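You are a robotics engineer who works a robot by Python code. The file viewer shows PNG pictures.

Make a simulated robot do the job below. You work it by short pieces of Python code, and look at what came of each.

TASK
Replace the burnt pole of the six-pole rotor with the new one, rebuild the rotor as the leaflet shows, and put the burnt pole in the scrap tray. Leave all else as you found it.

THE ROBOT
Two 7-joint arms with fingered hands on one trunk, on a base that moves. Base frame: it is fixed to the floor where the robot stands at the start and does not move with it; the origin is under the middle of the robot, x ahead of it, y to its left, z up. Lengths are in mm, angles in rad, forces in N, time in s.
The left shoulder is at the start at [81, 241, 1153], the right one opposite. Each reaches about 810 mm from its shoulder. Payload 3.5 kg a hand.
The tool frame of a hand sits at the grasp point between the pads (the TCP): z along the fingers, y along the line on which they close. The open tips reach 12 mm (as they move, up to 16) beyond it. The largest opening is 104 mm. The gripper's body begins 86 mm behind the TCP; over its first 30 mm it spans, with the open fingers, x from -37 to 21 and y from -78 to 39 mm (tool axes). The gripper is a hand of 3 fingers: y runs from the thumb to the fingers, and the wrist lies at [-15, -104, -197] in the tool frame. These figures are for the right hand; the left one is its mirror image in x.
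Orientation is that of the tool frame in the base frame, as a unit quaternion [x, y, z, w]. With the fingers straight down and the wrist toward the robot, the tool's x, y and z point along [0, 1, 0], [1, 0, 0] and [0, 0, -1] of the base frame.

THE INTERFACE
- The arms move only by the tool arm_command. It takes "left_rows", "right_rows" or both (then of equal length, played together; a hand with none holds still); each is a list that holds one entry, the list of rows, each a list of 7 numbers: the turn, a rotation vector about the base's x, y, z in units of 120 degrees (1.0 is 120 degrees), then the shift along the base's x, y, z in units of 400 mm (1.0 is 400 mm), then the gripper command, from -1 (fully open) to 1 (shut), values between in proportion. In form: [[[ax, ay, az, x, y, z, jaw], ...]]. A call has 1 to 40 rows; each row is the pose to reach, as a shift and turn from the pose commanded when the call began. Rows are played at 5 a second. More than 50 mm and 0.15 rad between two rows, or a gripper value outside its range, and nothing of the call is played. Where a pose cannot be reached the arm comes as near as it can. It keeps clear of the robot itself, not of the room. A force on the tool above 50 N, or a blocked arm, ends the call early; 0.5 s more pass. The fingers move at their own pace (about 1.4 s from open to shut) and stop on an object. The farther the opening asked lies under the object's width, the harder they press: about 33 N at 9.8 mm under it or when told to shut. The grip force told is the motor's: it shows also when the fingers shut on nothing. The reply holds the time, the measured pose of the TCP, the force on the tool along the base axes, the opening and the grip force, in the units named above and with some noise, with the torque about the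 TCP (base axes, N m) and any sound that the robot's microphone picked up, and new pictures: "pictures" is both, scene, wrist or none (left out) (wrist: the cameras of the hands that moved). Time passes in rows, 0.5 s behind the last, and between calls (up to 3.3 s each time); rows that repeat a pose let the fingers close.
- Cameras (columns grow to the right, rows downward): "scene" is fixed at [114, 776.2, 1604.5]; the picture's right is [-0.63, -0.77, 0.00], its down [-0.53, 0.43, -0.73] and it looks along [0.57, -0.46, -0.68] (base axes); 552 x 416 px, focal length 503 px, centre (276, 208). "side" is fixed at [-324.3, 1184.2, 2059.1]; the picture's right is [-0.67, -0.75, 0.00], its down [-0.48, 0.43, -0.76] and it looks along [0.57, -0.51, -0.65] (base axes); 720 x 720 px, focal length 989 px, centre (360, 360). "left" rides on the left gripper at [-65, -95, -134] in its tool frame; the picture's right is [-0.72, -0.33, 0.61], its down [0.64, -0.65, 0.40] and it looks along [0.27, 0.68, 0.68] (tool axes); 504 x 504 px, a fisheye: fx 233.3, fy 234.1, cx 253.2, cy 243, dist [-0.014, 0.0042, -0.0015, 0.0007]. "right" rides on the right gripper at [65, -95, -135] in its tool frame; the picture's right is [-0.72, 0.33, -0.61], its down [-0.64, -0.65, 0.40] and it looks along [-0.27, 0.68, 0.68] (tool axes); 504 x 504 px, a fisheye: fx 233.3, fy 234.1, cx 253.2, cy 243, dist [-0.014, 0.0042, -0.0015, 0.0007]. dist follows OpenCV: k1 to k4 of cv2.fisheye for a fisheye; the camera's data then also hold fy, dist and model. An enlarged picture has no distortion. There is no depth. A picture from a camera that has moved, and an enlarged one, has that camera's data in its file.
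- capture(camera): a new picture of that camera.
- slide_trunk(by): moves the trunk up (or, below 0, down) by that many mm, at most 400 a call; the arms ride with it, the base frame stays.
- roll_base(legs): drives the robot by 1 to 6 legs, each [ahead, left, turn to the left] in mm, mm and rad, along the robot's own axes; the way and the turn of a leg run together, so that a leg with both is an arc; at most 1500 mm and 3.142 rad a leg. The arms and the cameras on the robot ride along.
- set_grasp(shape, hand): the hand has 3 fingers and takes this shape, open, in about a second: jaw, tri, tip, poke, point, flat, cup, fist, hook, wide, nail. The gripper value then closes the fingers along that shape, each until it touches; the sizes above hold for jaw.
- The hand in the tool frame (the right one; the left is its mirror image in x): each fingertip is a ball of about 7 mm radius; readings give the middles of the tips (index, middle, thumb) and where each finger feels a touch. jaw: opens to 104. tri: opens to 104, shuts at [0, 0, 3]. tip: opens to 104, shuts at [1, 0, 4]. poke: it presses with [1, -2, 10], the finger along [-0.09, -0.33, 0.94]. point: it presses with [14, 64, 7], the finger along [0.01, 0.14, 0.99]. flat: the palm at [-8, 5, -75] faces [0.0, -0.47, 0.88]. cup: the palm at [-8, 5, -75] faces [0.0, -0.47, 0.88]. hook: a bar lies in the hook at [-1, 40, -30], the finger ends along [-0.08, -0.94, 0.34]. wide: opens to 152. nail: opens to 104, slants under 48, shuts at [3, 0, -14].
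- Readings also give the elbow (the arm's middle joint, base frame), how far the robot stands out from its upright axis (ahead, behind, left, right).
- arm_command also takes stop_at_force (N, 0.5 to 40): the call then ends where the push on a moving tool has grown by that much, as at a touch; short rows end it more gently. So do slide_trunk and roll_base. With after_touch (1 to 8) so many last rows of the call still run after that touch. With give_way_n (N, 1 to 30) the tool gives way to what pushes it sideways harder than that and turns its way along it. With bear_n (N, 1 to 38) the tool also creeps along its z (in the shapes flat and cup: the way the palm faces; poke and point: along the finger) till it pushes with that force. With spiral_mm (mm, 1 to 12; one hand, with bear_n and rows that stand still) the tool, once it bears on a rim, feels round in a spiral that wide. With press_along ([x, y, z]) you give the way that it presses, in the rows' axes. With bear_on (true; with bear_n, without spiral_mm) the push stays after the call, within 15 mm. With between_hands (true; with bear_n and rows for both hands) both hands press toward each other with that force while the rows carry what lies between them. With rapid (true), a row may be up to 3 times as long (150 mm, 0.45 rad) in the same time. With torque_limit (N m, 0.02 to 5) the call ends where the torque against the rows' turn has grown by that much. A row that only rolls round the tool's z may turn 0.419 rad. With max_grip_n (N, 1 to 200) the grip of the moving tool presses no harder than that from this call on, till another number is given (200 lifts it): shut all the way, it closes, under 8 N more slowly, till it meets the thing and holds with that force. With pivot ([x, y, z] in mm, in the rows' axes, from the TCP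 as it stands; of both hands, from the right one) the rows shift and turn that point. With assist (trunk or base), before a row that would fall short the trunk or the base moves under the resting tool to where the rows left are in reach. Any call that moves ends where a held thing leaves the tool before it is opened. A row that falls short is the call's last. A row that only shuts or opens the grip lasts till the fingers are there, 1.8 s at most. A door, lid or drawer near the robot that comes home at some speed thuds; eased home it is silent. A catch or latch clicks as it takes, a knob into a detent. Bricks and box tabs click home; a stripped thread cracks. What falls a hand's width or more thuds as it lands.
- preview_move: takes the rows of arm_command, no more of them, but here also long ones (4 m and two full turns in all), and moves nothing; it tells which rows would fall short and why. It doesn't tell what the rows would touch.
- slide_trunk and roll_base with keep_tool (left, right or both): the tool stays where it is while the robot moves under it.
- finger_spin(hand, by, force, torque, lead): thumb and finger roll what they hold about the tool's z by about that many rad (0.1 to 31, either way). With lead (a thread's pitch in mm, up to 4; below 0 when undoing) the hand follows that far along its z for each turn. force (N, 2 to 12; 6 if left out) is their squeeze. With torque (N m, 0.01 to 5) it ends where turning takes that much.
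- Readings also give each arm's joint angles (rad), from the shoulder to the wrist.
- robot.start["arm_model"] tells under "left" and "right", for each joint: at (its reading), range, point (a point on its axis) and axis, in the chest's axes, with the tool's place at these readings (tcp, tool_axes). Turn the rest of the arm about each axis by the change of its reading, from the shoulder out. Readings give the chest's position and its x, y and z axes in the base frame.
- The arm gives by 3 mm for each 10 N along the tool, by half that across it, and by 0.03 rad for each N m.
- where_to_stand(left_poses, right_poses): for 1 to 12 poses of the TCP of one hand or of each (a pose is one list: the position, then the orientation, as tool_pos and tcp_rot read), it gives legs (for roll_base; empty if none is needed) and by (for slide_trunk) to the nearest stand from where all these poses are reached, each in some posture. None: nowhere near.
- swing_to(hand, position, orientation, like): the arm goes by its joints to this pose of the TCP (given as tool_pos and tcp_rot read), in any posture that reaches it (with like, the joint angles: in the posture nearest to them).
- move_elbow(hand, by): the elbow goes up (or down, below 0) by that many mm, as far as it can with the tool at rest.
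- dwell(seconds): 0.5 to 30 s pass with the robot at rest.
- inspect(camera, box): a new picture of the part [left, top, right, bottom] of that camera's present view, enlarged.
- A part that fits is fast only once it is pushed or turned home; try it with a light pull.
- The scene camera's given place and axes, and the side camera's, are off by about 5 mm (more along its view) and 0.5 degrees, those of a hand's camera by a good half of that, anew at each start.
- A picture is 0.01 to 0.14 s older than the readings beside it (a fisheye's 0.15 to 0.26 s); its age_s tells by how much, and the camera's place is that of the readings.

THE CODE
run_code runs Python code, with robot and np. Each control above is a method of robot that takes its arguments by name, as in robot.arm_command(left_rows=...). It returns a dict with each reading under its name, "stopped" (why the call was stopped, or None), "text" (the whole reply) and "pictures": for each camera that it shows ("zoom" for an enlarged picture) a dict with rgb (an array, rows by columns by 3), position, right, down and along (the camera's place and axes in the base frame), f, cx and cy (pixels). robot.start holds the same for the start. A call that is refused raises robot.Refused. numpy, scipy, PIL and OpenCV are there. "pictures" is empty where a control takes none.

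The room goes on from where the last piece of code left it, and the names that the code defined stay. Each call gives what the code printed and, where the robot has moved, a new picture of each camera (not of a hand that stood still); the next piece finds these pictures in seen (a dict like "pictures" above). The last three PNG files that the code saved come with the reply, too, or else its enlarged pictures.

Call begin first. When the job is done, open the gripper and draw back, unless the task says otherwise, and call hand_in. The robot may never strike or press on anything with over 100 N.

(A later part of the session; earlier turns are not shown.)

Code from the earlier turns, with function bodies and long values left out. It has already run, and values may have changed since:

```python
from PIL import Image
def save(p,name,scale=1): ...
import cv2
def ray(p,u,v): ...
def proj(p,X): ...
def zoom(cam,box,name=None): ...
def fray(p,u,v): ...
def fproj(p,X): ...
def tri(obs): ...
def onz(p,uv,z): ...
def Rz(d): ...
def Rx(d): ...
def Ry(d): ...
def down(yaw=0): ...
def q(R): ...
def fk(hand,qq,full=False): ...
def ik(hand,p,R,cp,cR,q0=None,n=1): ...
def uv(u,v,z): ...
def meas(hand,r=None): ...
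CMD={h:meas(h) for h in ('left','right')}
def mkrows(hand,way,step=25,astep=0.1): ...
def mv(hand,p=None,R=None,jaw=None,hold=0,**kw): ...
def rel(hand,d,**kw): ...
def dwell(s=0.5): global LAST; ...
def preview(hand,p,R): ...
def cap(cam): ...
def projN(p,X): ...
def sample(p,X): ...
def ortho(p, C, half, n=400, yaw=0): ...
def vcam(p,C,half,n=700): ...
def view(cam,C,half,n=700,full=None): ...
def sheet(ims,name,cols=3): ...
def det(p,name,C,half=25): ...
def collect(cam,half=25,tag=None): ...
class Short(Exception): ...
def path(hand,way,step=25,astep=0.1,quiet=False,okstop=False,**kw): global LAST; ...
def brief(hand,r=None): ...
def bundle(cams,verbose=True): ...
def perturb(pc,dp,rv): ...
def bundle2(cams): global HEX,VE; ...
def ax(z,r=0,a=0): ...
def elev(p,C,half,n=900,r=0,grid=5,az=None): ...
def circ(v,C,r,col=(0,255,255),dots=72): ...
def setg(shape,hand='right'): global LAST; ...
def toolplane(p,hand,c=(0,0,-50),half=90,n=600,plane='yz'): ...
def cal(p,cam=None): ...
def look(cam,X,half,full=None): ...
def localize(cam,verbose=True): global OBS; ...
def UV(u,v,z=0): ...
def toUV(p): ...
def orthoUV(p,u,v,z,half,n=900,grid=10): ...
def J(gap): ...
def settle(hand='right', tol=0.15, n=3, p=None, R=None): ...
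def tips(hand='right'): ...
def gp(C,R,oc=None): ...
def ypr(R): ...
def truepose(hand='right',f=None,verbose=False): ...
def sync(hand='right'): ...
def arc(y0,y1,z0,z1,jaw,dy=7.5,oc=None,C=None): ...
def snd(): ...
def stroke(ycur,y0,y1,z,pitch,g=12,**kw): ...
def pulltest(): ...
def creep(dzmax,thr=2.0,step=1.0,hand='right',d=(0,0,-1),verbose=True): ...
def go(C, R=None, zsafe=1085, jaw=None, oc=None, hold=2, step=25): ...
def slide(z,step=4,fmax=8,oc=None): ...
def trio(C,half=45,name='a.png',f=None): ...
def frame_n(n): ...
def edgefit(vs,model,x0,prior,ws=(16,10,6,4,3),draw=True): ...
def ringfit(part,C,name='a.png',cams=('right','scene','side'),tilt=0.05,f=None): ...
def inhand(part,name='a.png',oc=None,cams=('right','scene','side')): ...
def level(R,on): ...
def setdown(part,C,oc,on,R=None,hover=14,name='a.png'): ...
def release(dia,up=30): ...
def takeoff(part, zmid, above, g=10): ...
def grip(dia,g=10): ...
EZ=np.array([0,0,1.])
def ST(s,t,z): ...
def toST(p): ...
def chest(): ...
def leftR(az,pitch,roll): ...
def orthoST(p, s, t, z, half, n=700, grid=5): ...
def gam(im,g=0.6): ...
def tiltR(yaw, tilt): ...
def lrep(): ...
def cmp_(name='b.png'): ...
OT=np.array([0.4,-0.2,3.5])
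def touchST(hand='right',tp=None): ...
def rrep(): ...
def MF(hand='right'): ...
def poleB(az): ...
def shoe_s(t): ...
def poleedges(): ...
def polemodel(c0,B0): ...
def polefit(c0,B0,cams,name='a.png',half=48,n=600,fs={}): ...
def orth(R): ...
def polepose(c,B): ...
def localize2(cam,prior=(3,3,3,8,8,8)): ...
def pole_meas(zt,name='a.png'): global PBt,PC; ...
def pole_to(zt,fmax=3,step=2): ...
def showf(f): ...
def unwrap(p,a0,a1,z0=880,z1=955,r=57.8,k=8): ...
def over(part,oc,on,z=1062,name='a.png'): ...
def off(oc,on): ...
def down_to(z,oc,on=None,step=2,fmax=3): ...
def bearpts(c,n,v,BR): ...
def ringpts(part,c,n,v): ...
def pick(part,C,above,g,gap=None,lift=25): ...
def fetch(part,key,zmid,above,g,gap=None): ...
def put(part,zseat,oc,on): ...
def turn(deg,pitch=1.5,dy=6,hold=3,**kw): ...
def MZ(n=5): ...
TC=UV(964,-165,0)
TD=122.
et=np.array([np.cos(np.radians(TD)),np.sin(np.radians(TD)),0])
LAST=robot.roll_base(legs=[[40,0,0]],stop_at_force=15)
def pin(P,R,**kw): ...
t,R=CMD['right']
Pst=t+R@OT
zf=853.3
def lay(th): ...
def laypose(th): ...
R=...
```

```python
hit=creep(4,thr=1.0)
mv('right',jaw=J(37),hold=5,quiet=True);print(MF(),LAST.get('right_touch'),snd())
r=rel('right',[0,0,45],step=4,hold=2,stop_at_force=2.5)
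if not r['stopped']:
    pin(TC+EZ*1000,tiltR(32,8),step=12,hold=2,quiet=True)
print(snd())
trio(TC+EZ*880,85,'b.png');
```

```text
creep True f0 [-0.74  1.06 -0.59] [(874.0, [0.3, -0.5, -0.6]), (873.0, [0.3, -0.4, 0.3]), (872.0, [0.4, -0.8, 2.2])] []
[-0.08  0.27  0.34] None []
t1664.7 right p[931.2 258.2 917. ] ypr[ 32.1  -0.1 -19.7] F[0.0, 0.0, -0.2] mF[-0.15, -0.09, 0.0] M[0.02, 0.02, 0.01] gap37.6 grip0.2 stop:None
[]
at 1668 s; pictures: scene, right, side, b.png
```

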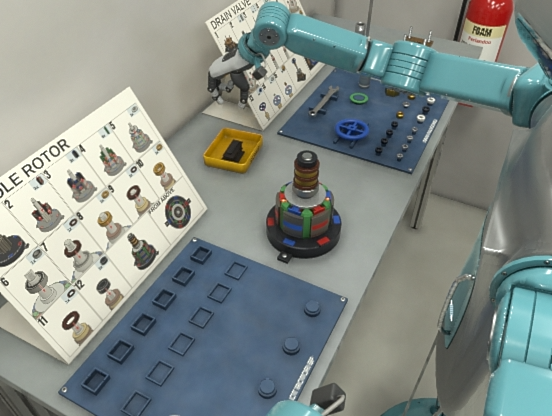

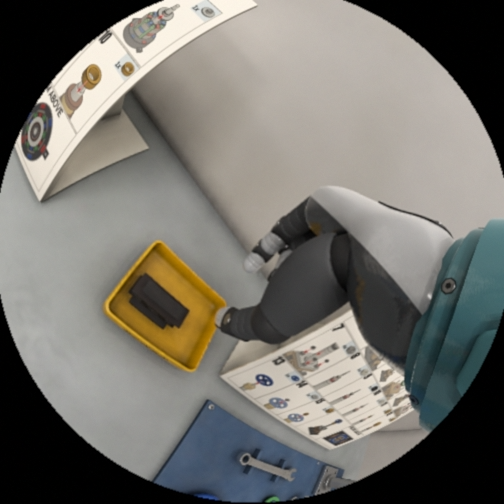

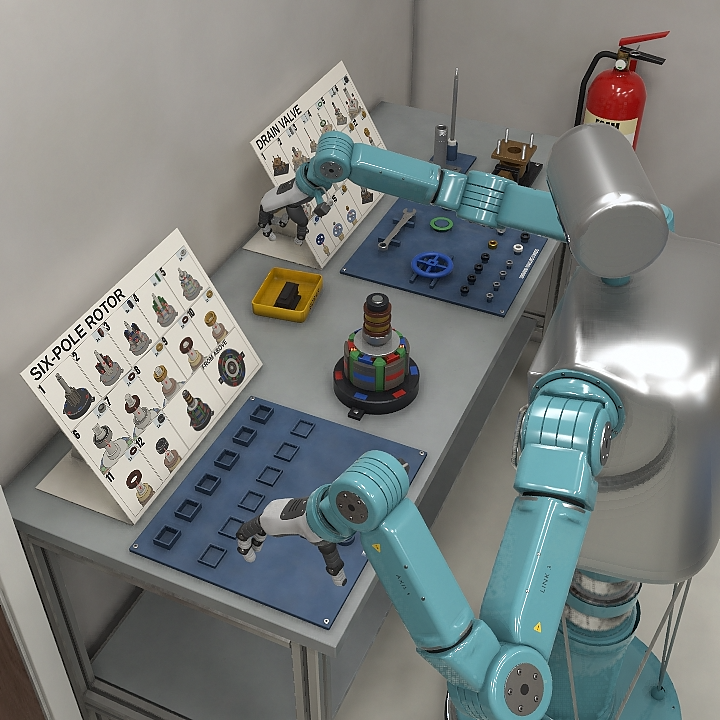

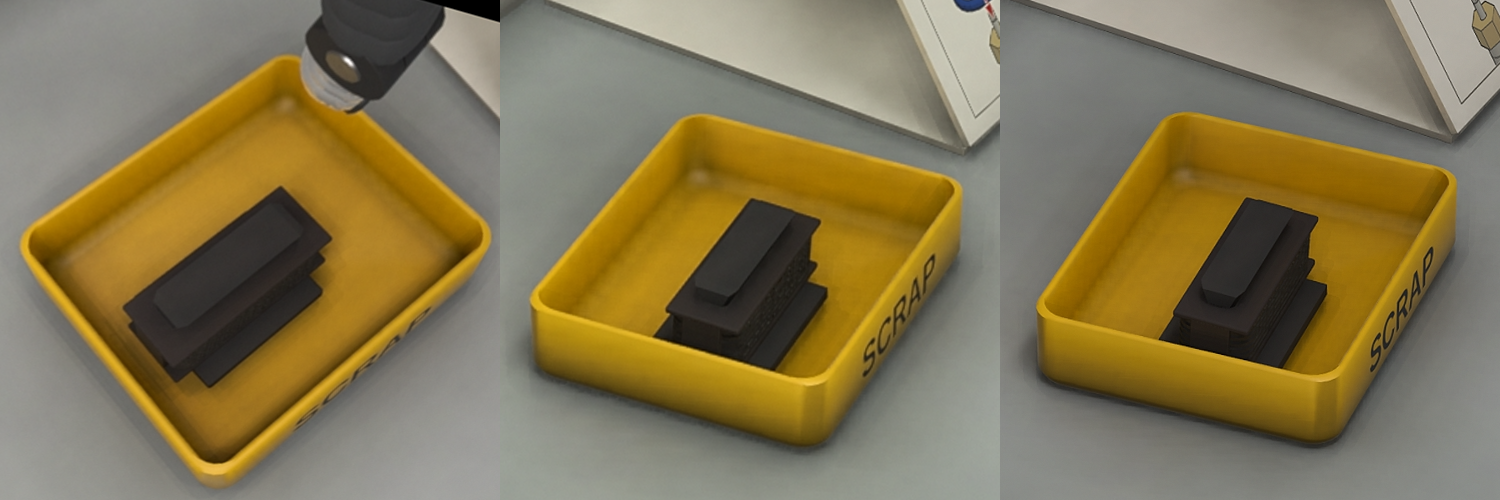

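```python
mv('right',UV(900,-190,1090),down(35),step=15,quiet=True)
mv('right',UV(680,-200,1130),down(45),-1,step=20,hold=2,quiet=True);print(snd())
setg('jaw','right')
LAST=robot.roll_base(legs=[[-220,0,0]],stop_at_force=15);print(LAST['stopped'],LAST['robot x, y, heading'],snd())
for h in ('left','right'): CMD[h]=meas(h);print(h,toUV(CMD[h][0]),LAST[h+'_finger_gap'])
dwell(8);print(snd())
a=view('scene',TC+EZ*870,70,500)['rgb'];dwell(0.7);b=view('scene',TC+EZ*870,70,500)['rgb'];dwell(0.5);c_=view('scene',TC+EZ*870,70,500)['rgb']
d=lambda x,y:np.abs(cv2.GaussianBlur(x.astype(np.float32),(0,0),1.2)-cv2.GaussianBlur(y.astype(np.float32),(0,0),1.2)).max()
print('rocking diff',d(a,b),d(b,c_))
s0=robot.start['pictures']['side']['rgb'];s1=cap('side')['rgb']
Image.fromarray(np.hstack([s0,s1])).save('a.png')
vs=[view('scene',ax(960),105,700),view('side',ax(960),105,700)];sheet(vs,'b.png',2)
Image.fromarray(np.hstack([a,b,c_])).save('c.png')
```

```text
[]
None [-18.6, 77.5, 0.424] []
left [ 350.892  542.479 1058.4  ] 96.0
right [ 460.829 -202.374 1130.   ] 95.6
[]
rocking diff 2.7394943 2.5650635
at 1691 s; pictures: scene, right, left, side, a.png, b.png, c.png
```

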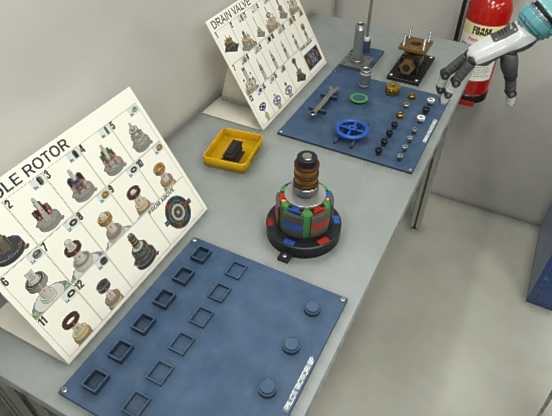

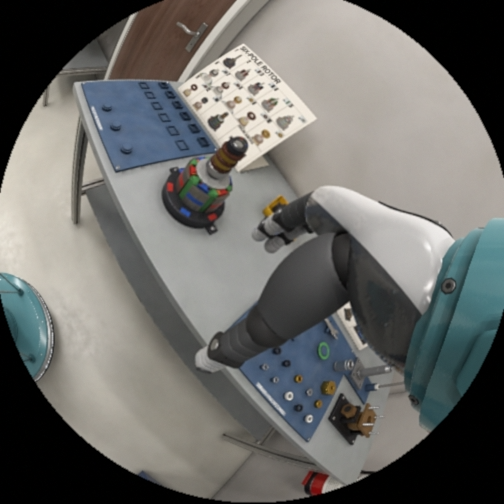

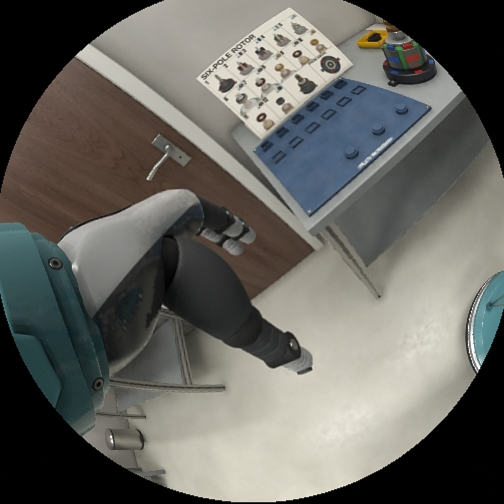

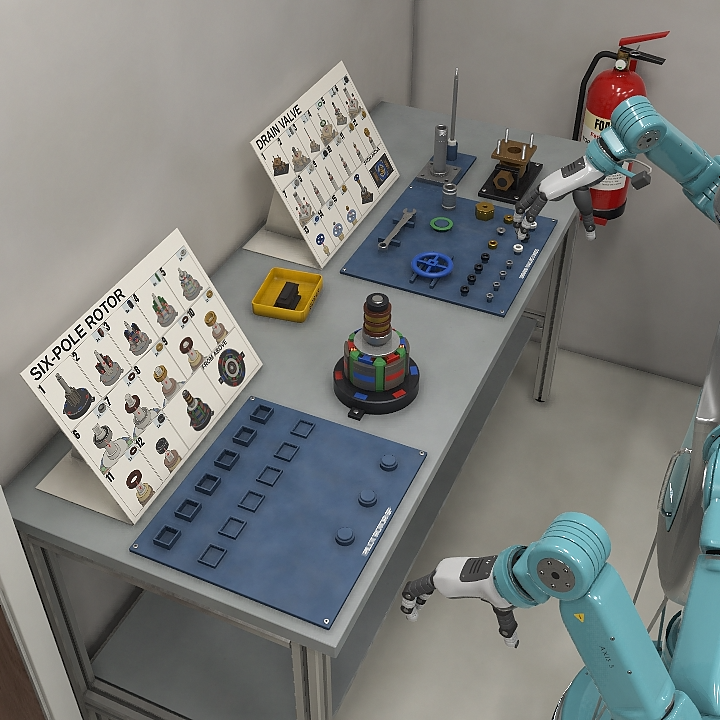

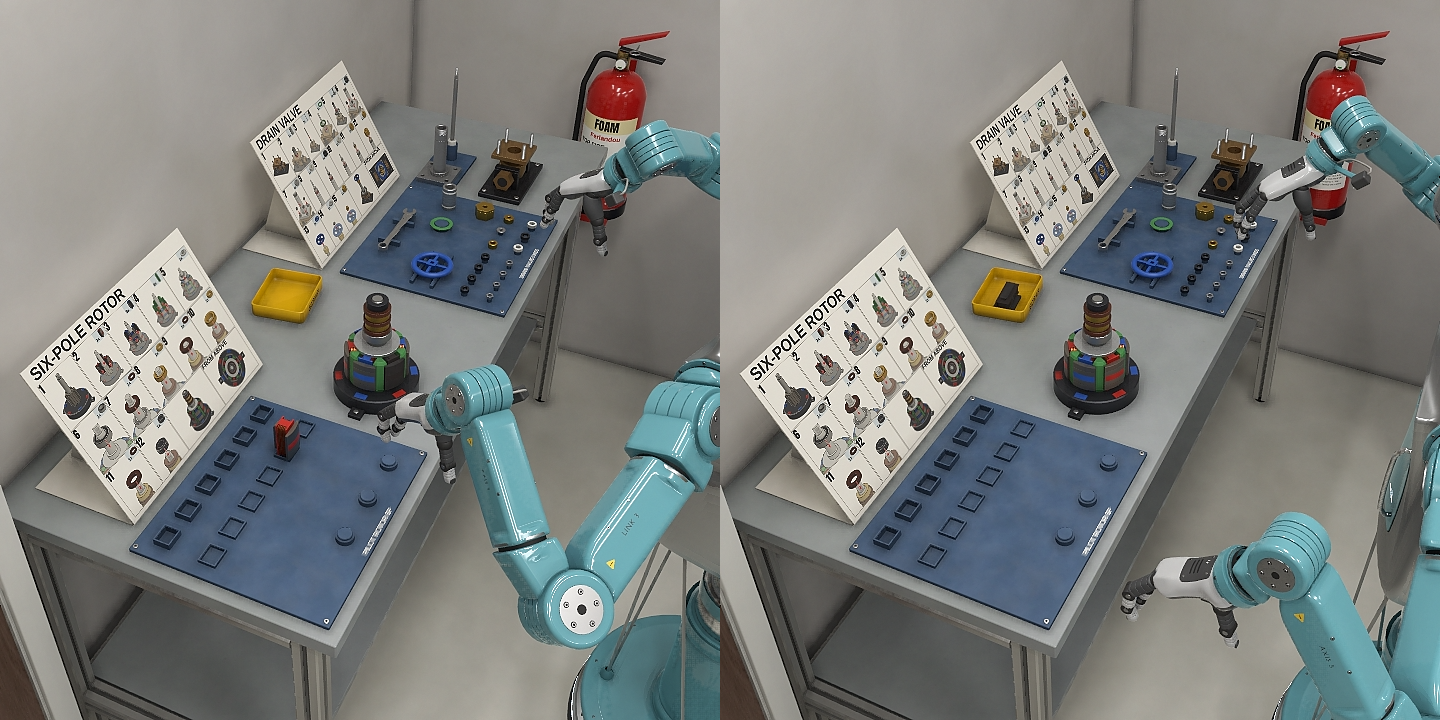

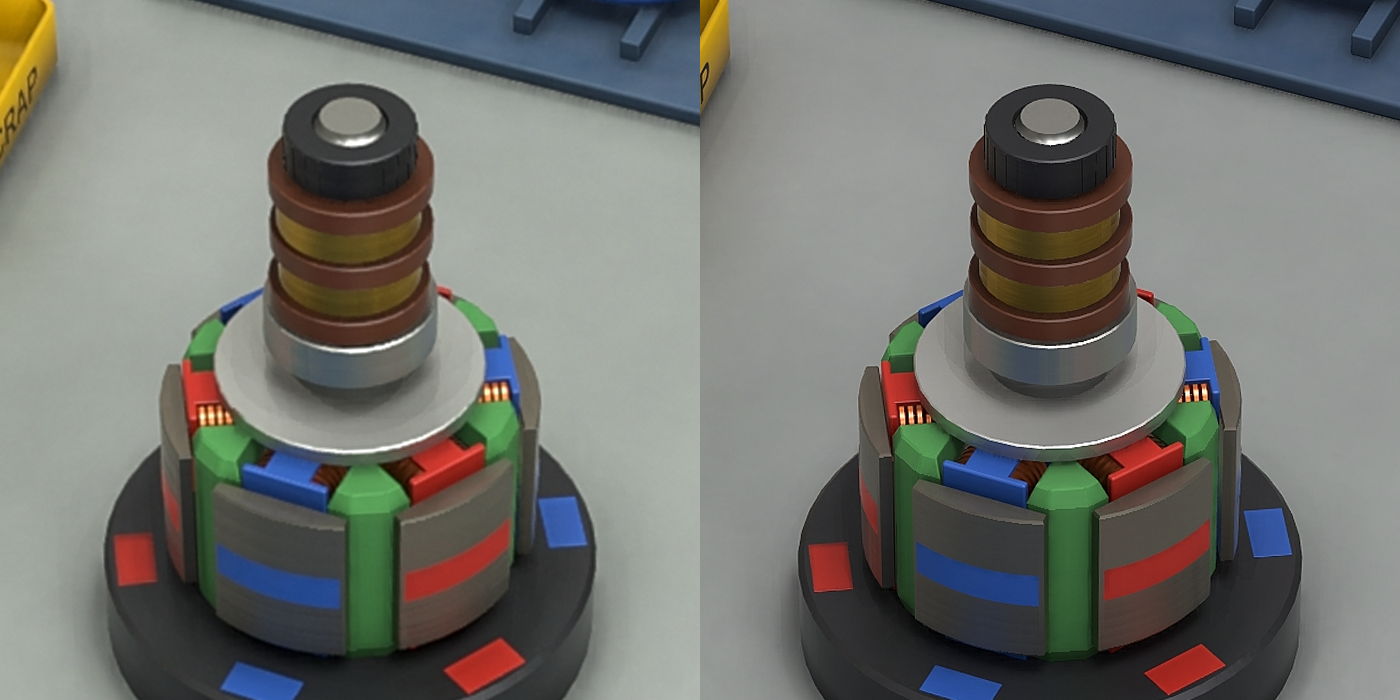

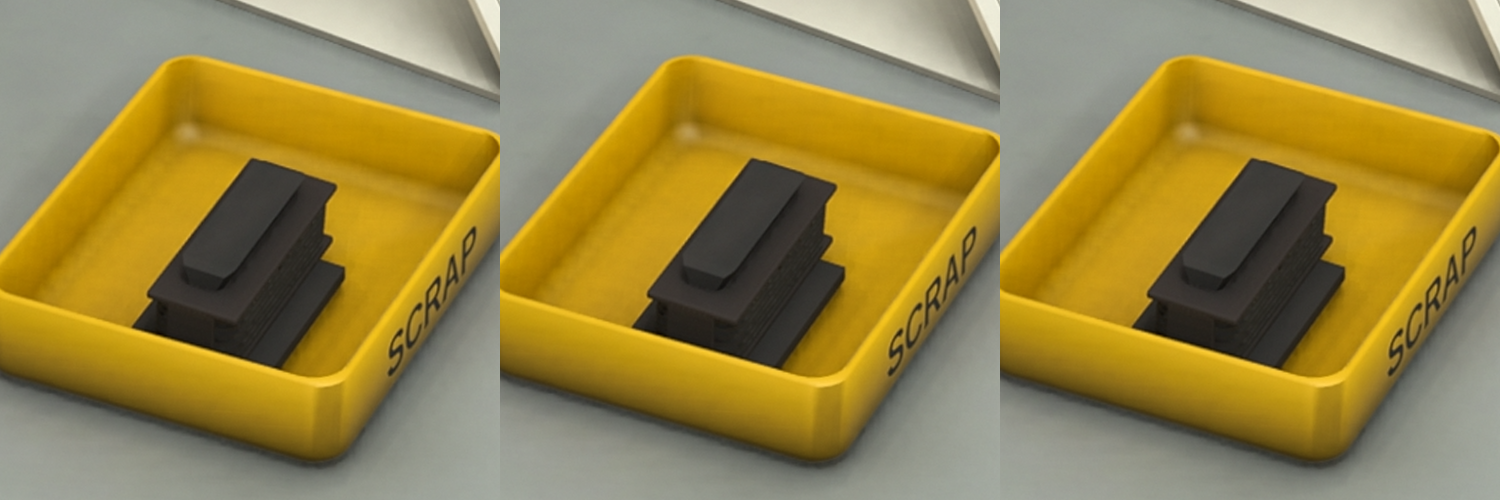

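Request:
hand_in()

```text
Handed in.
```

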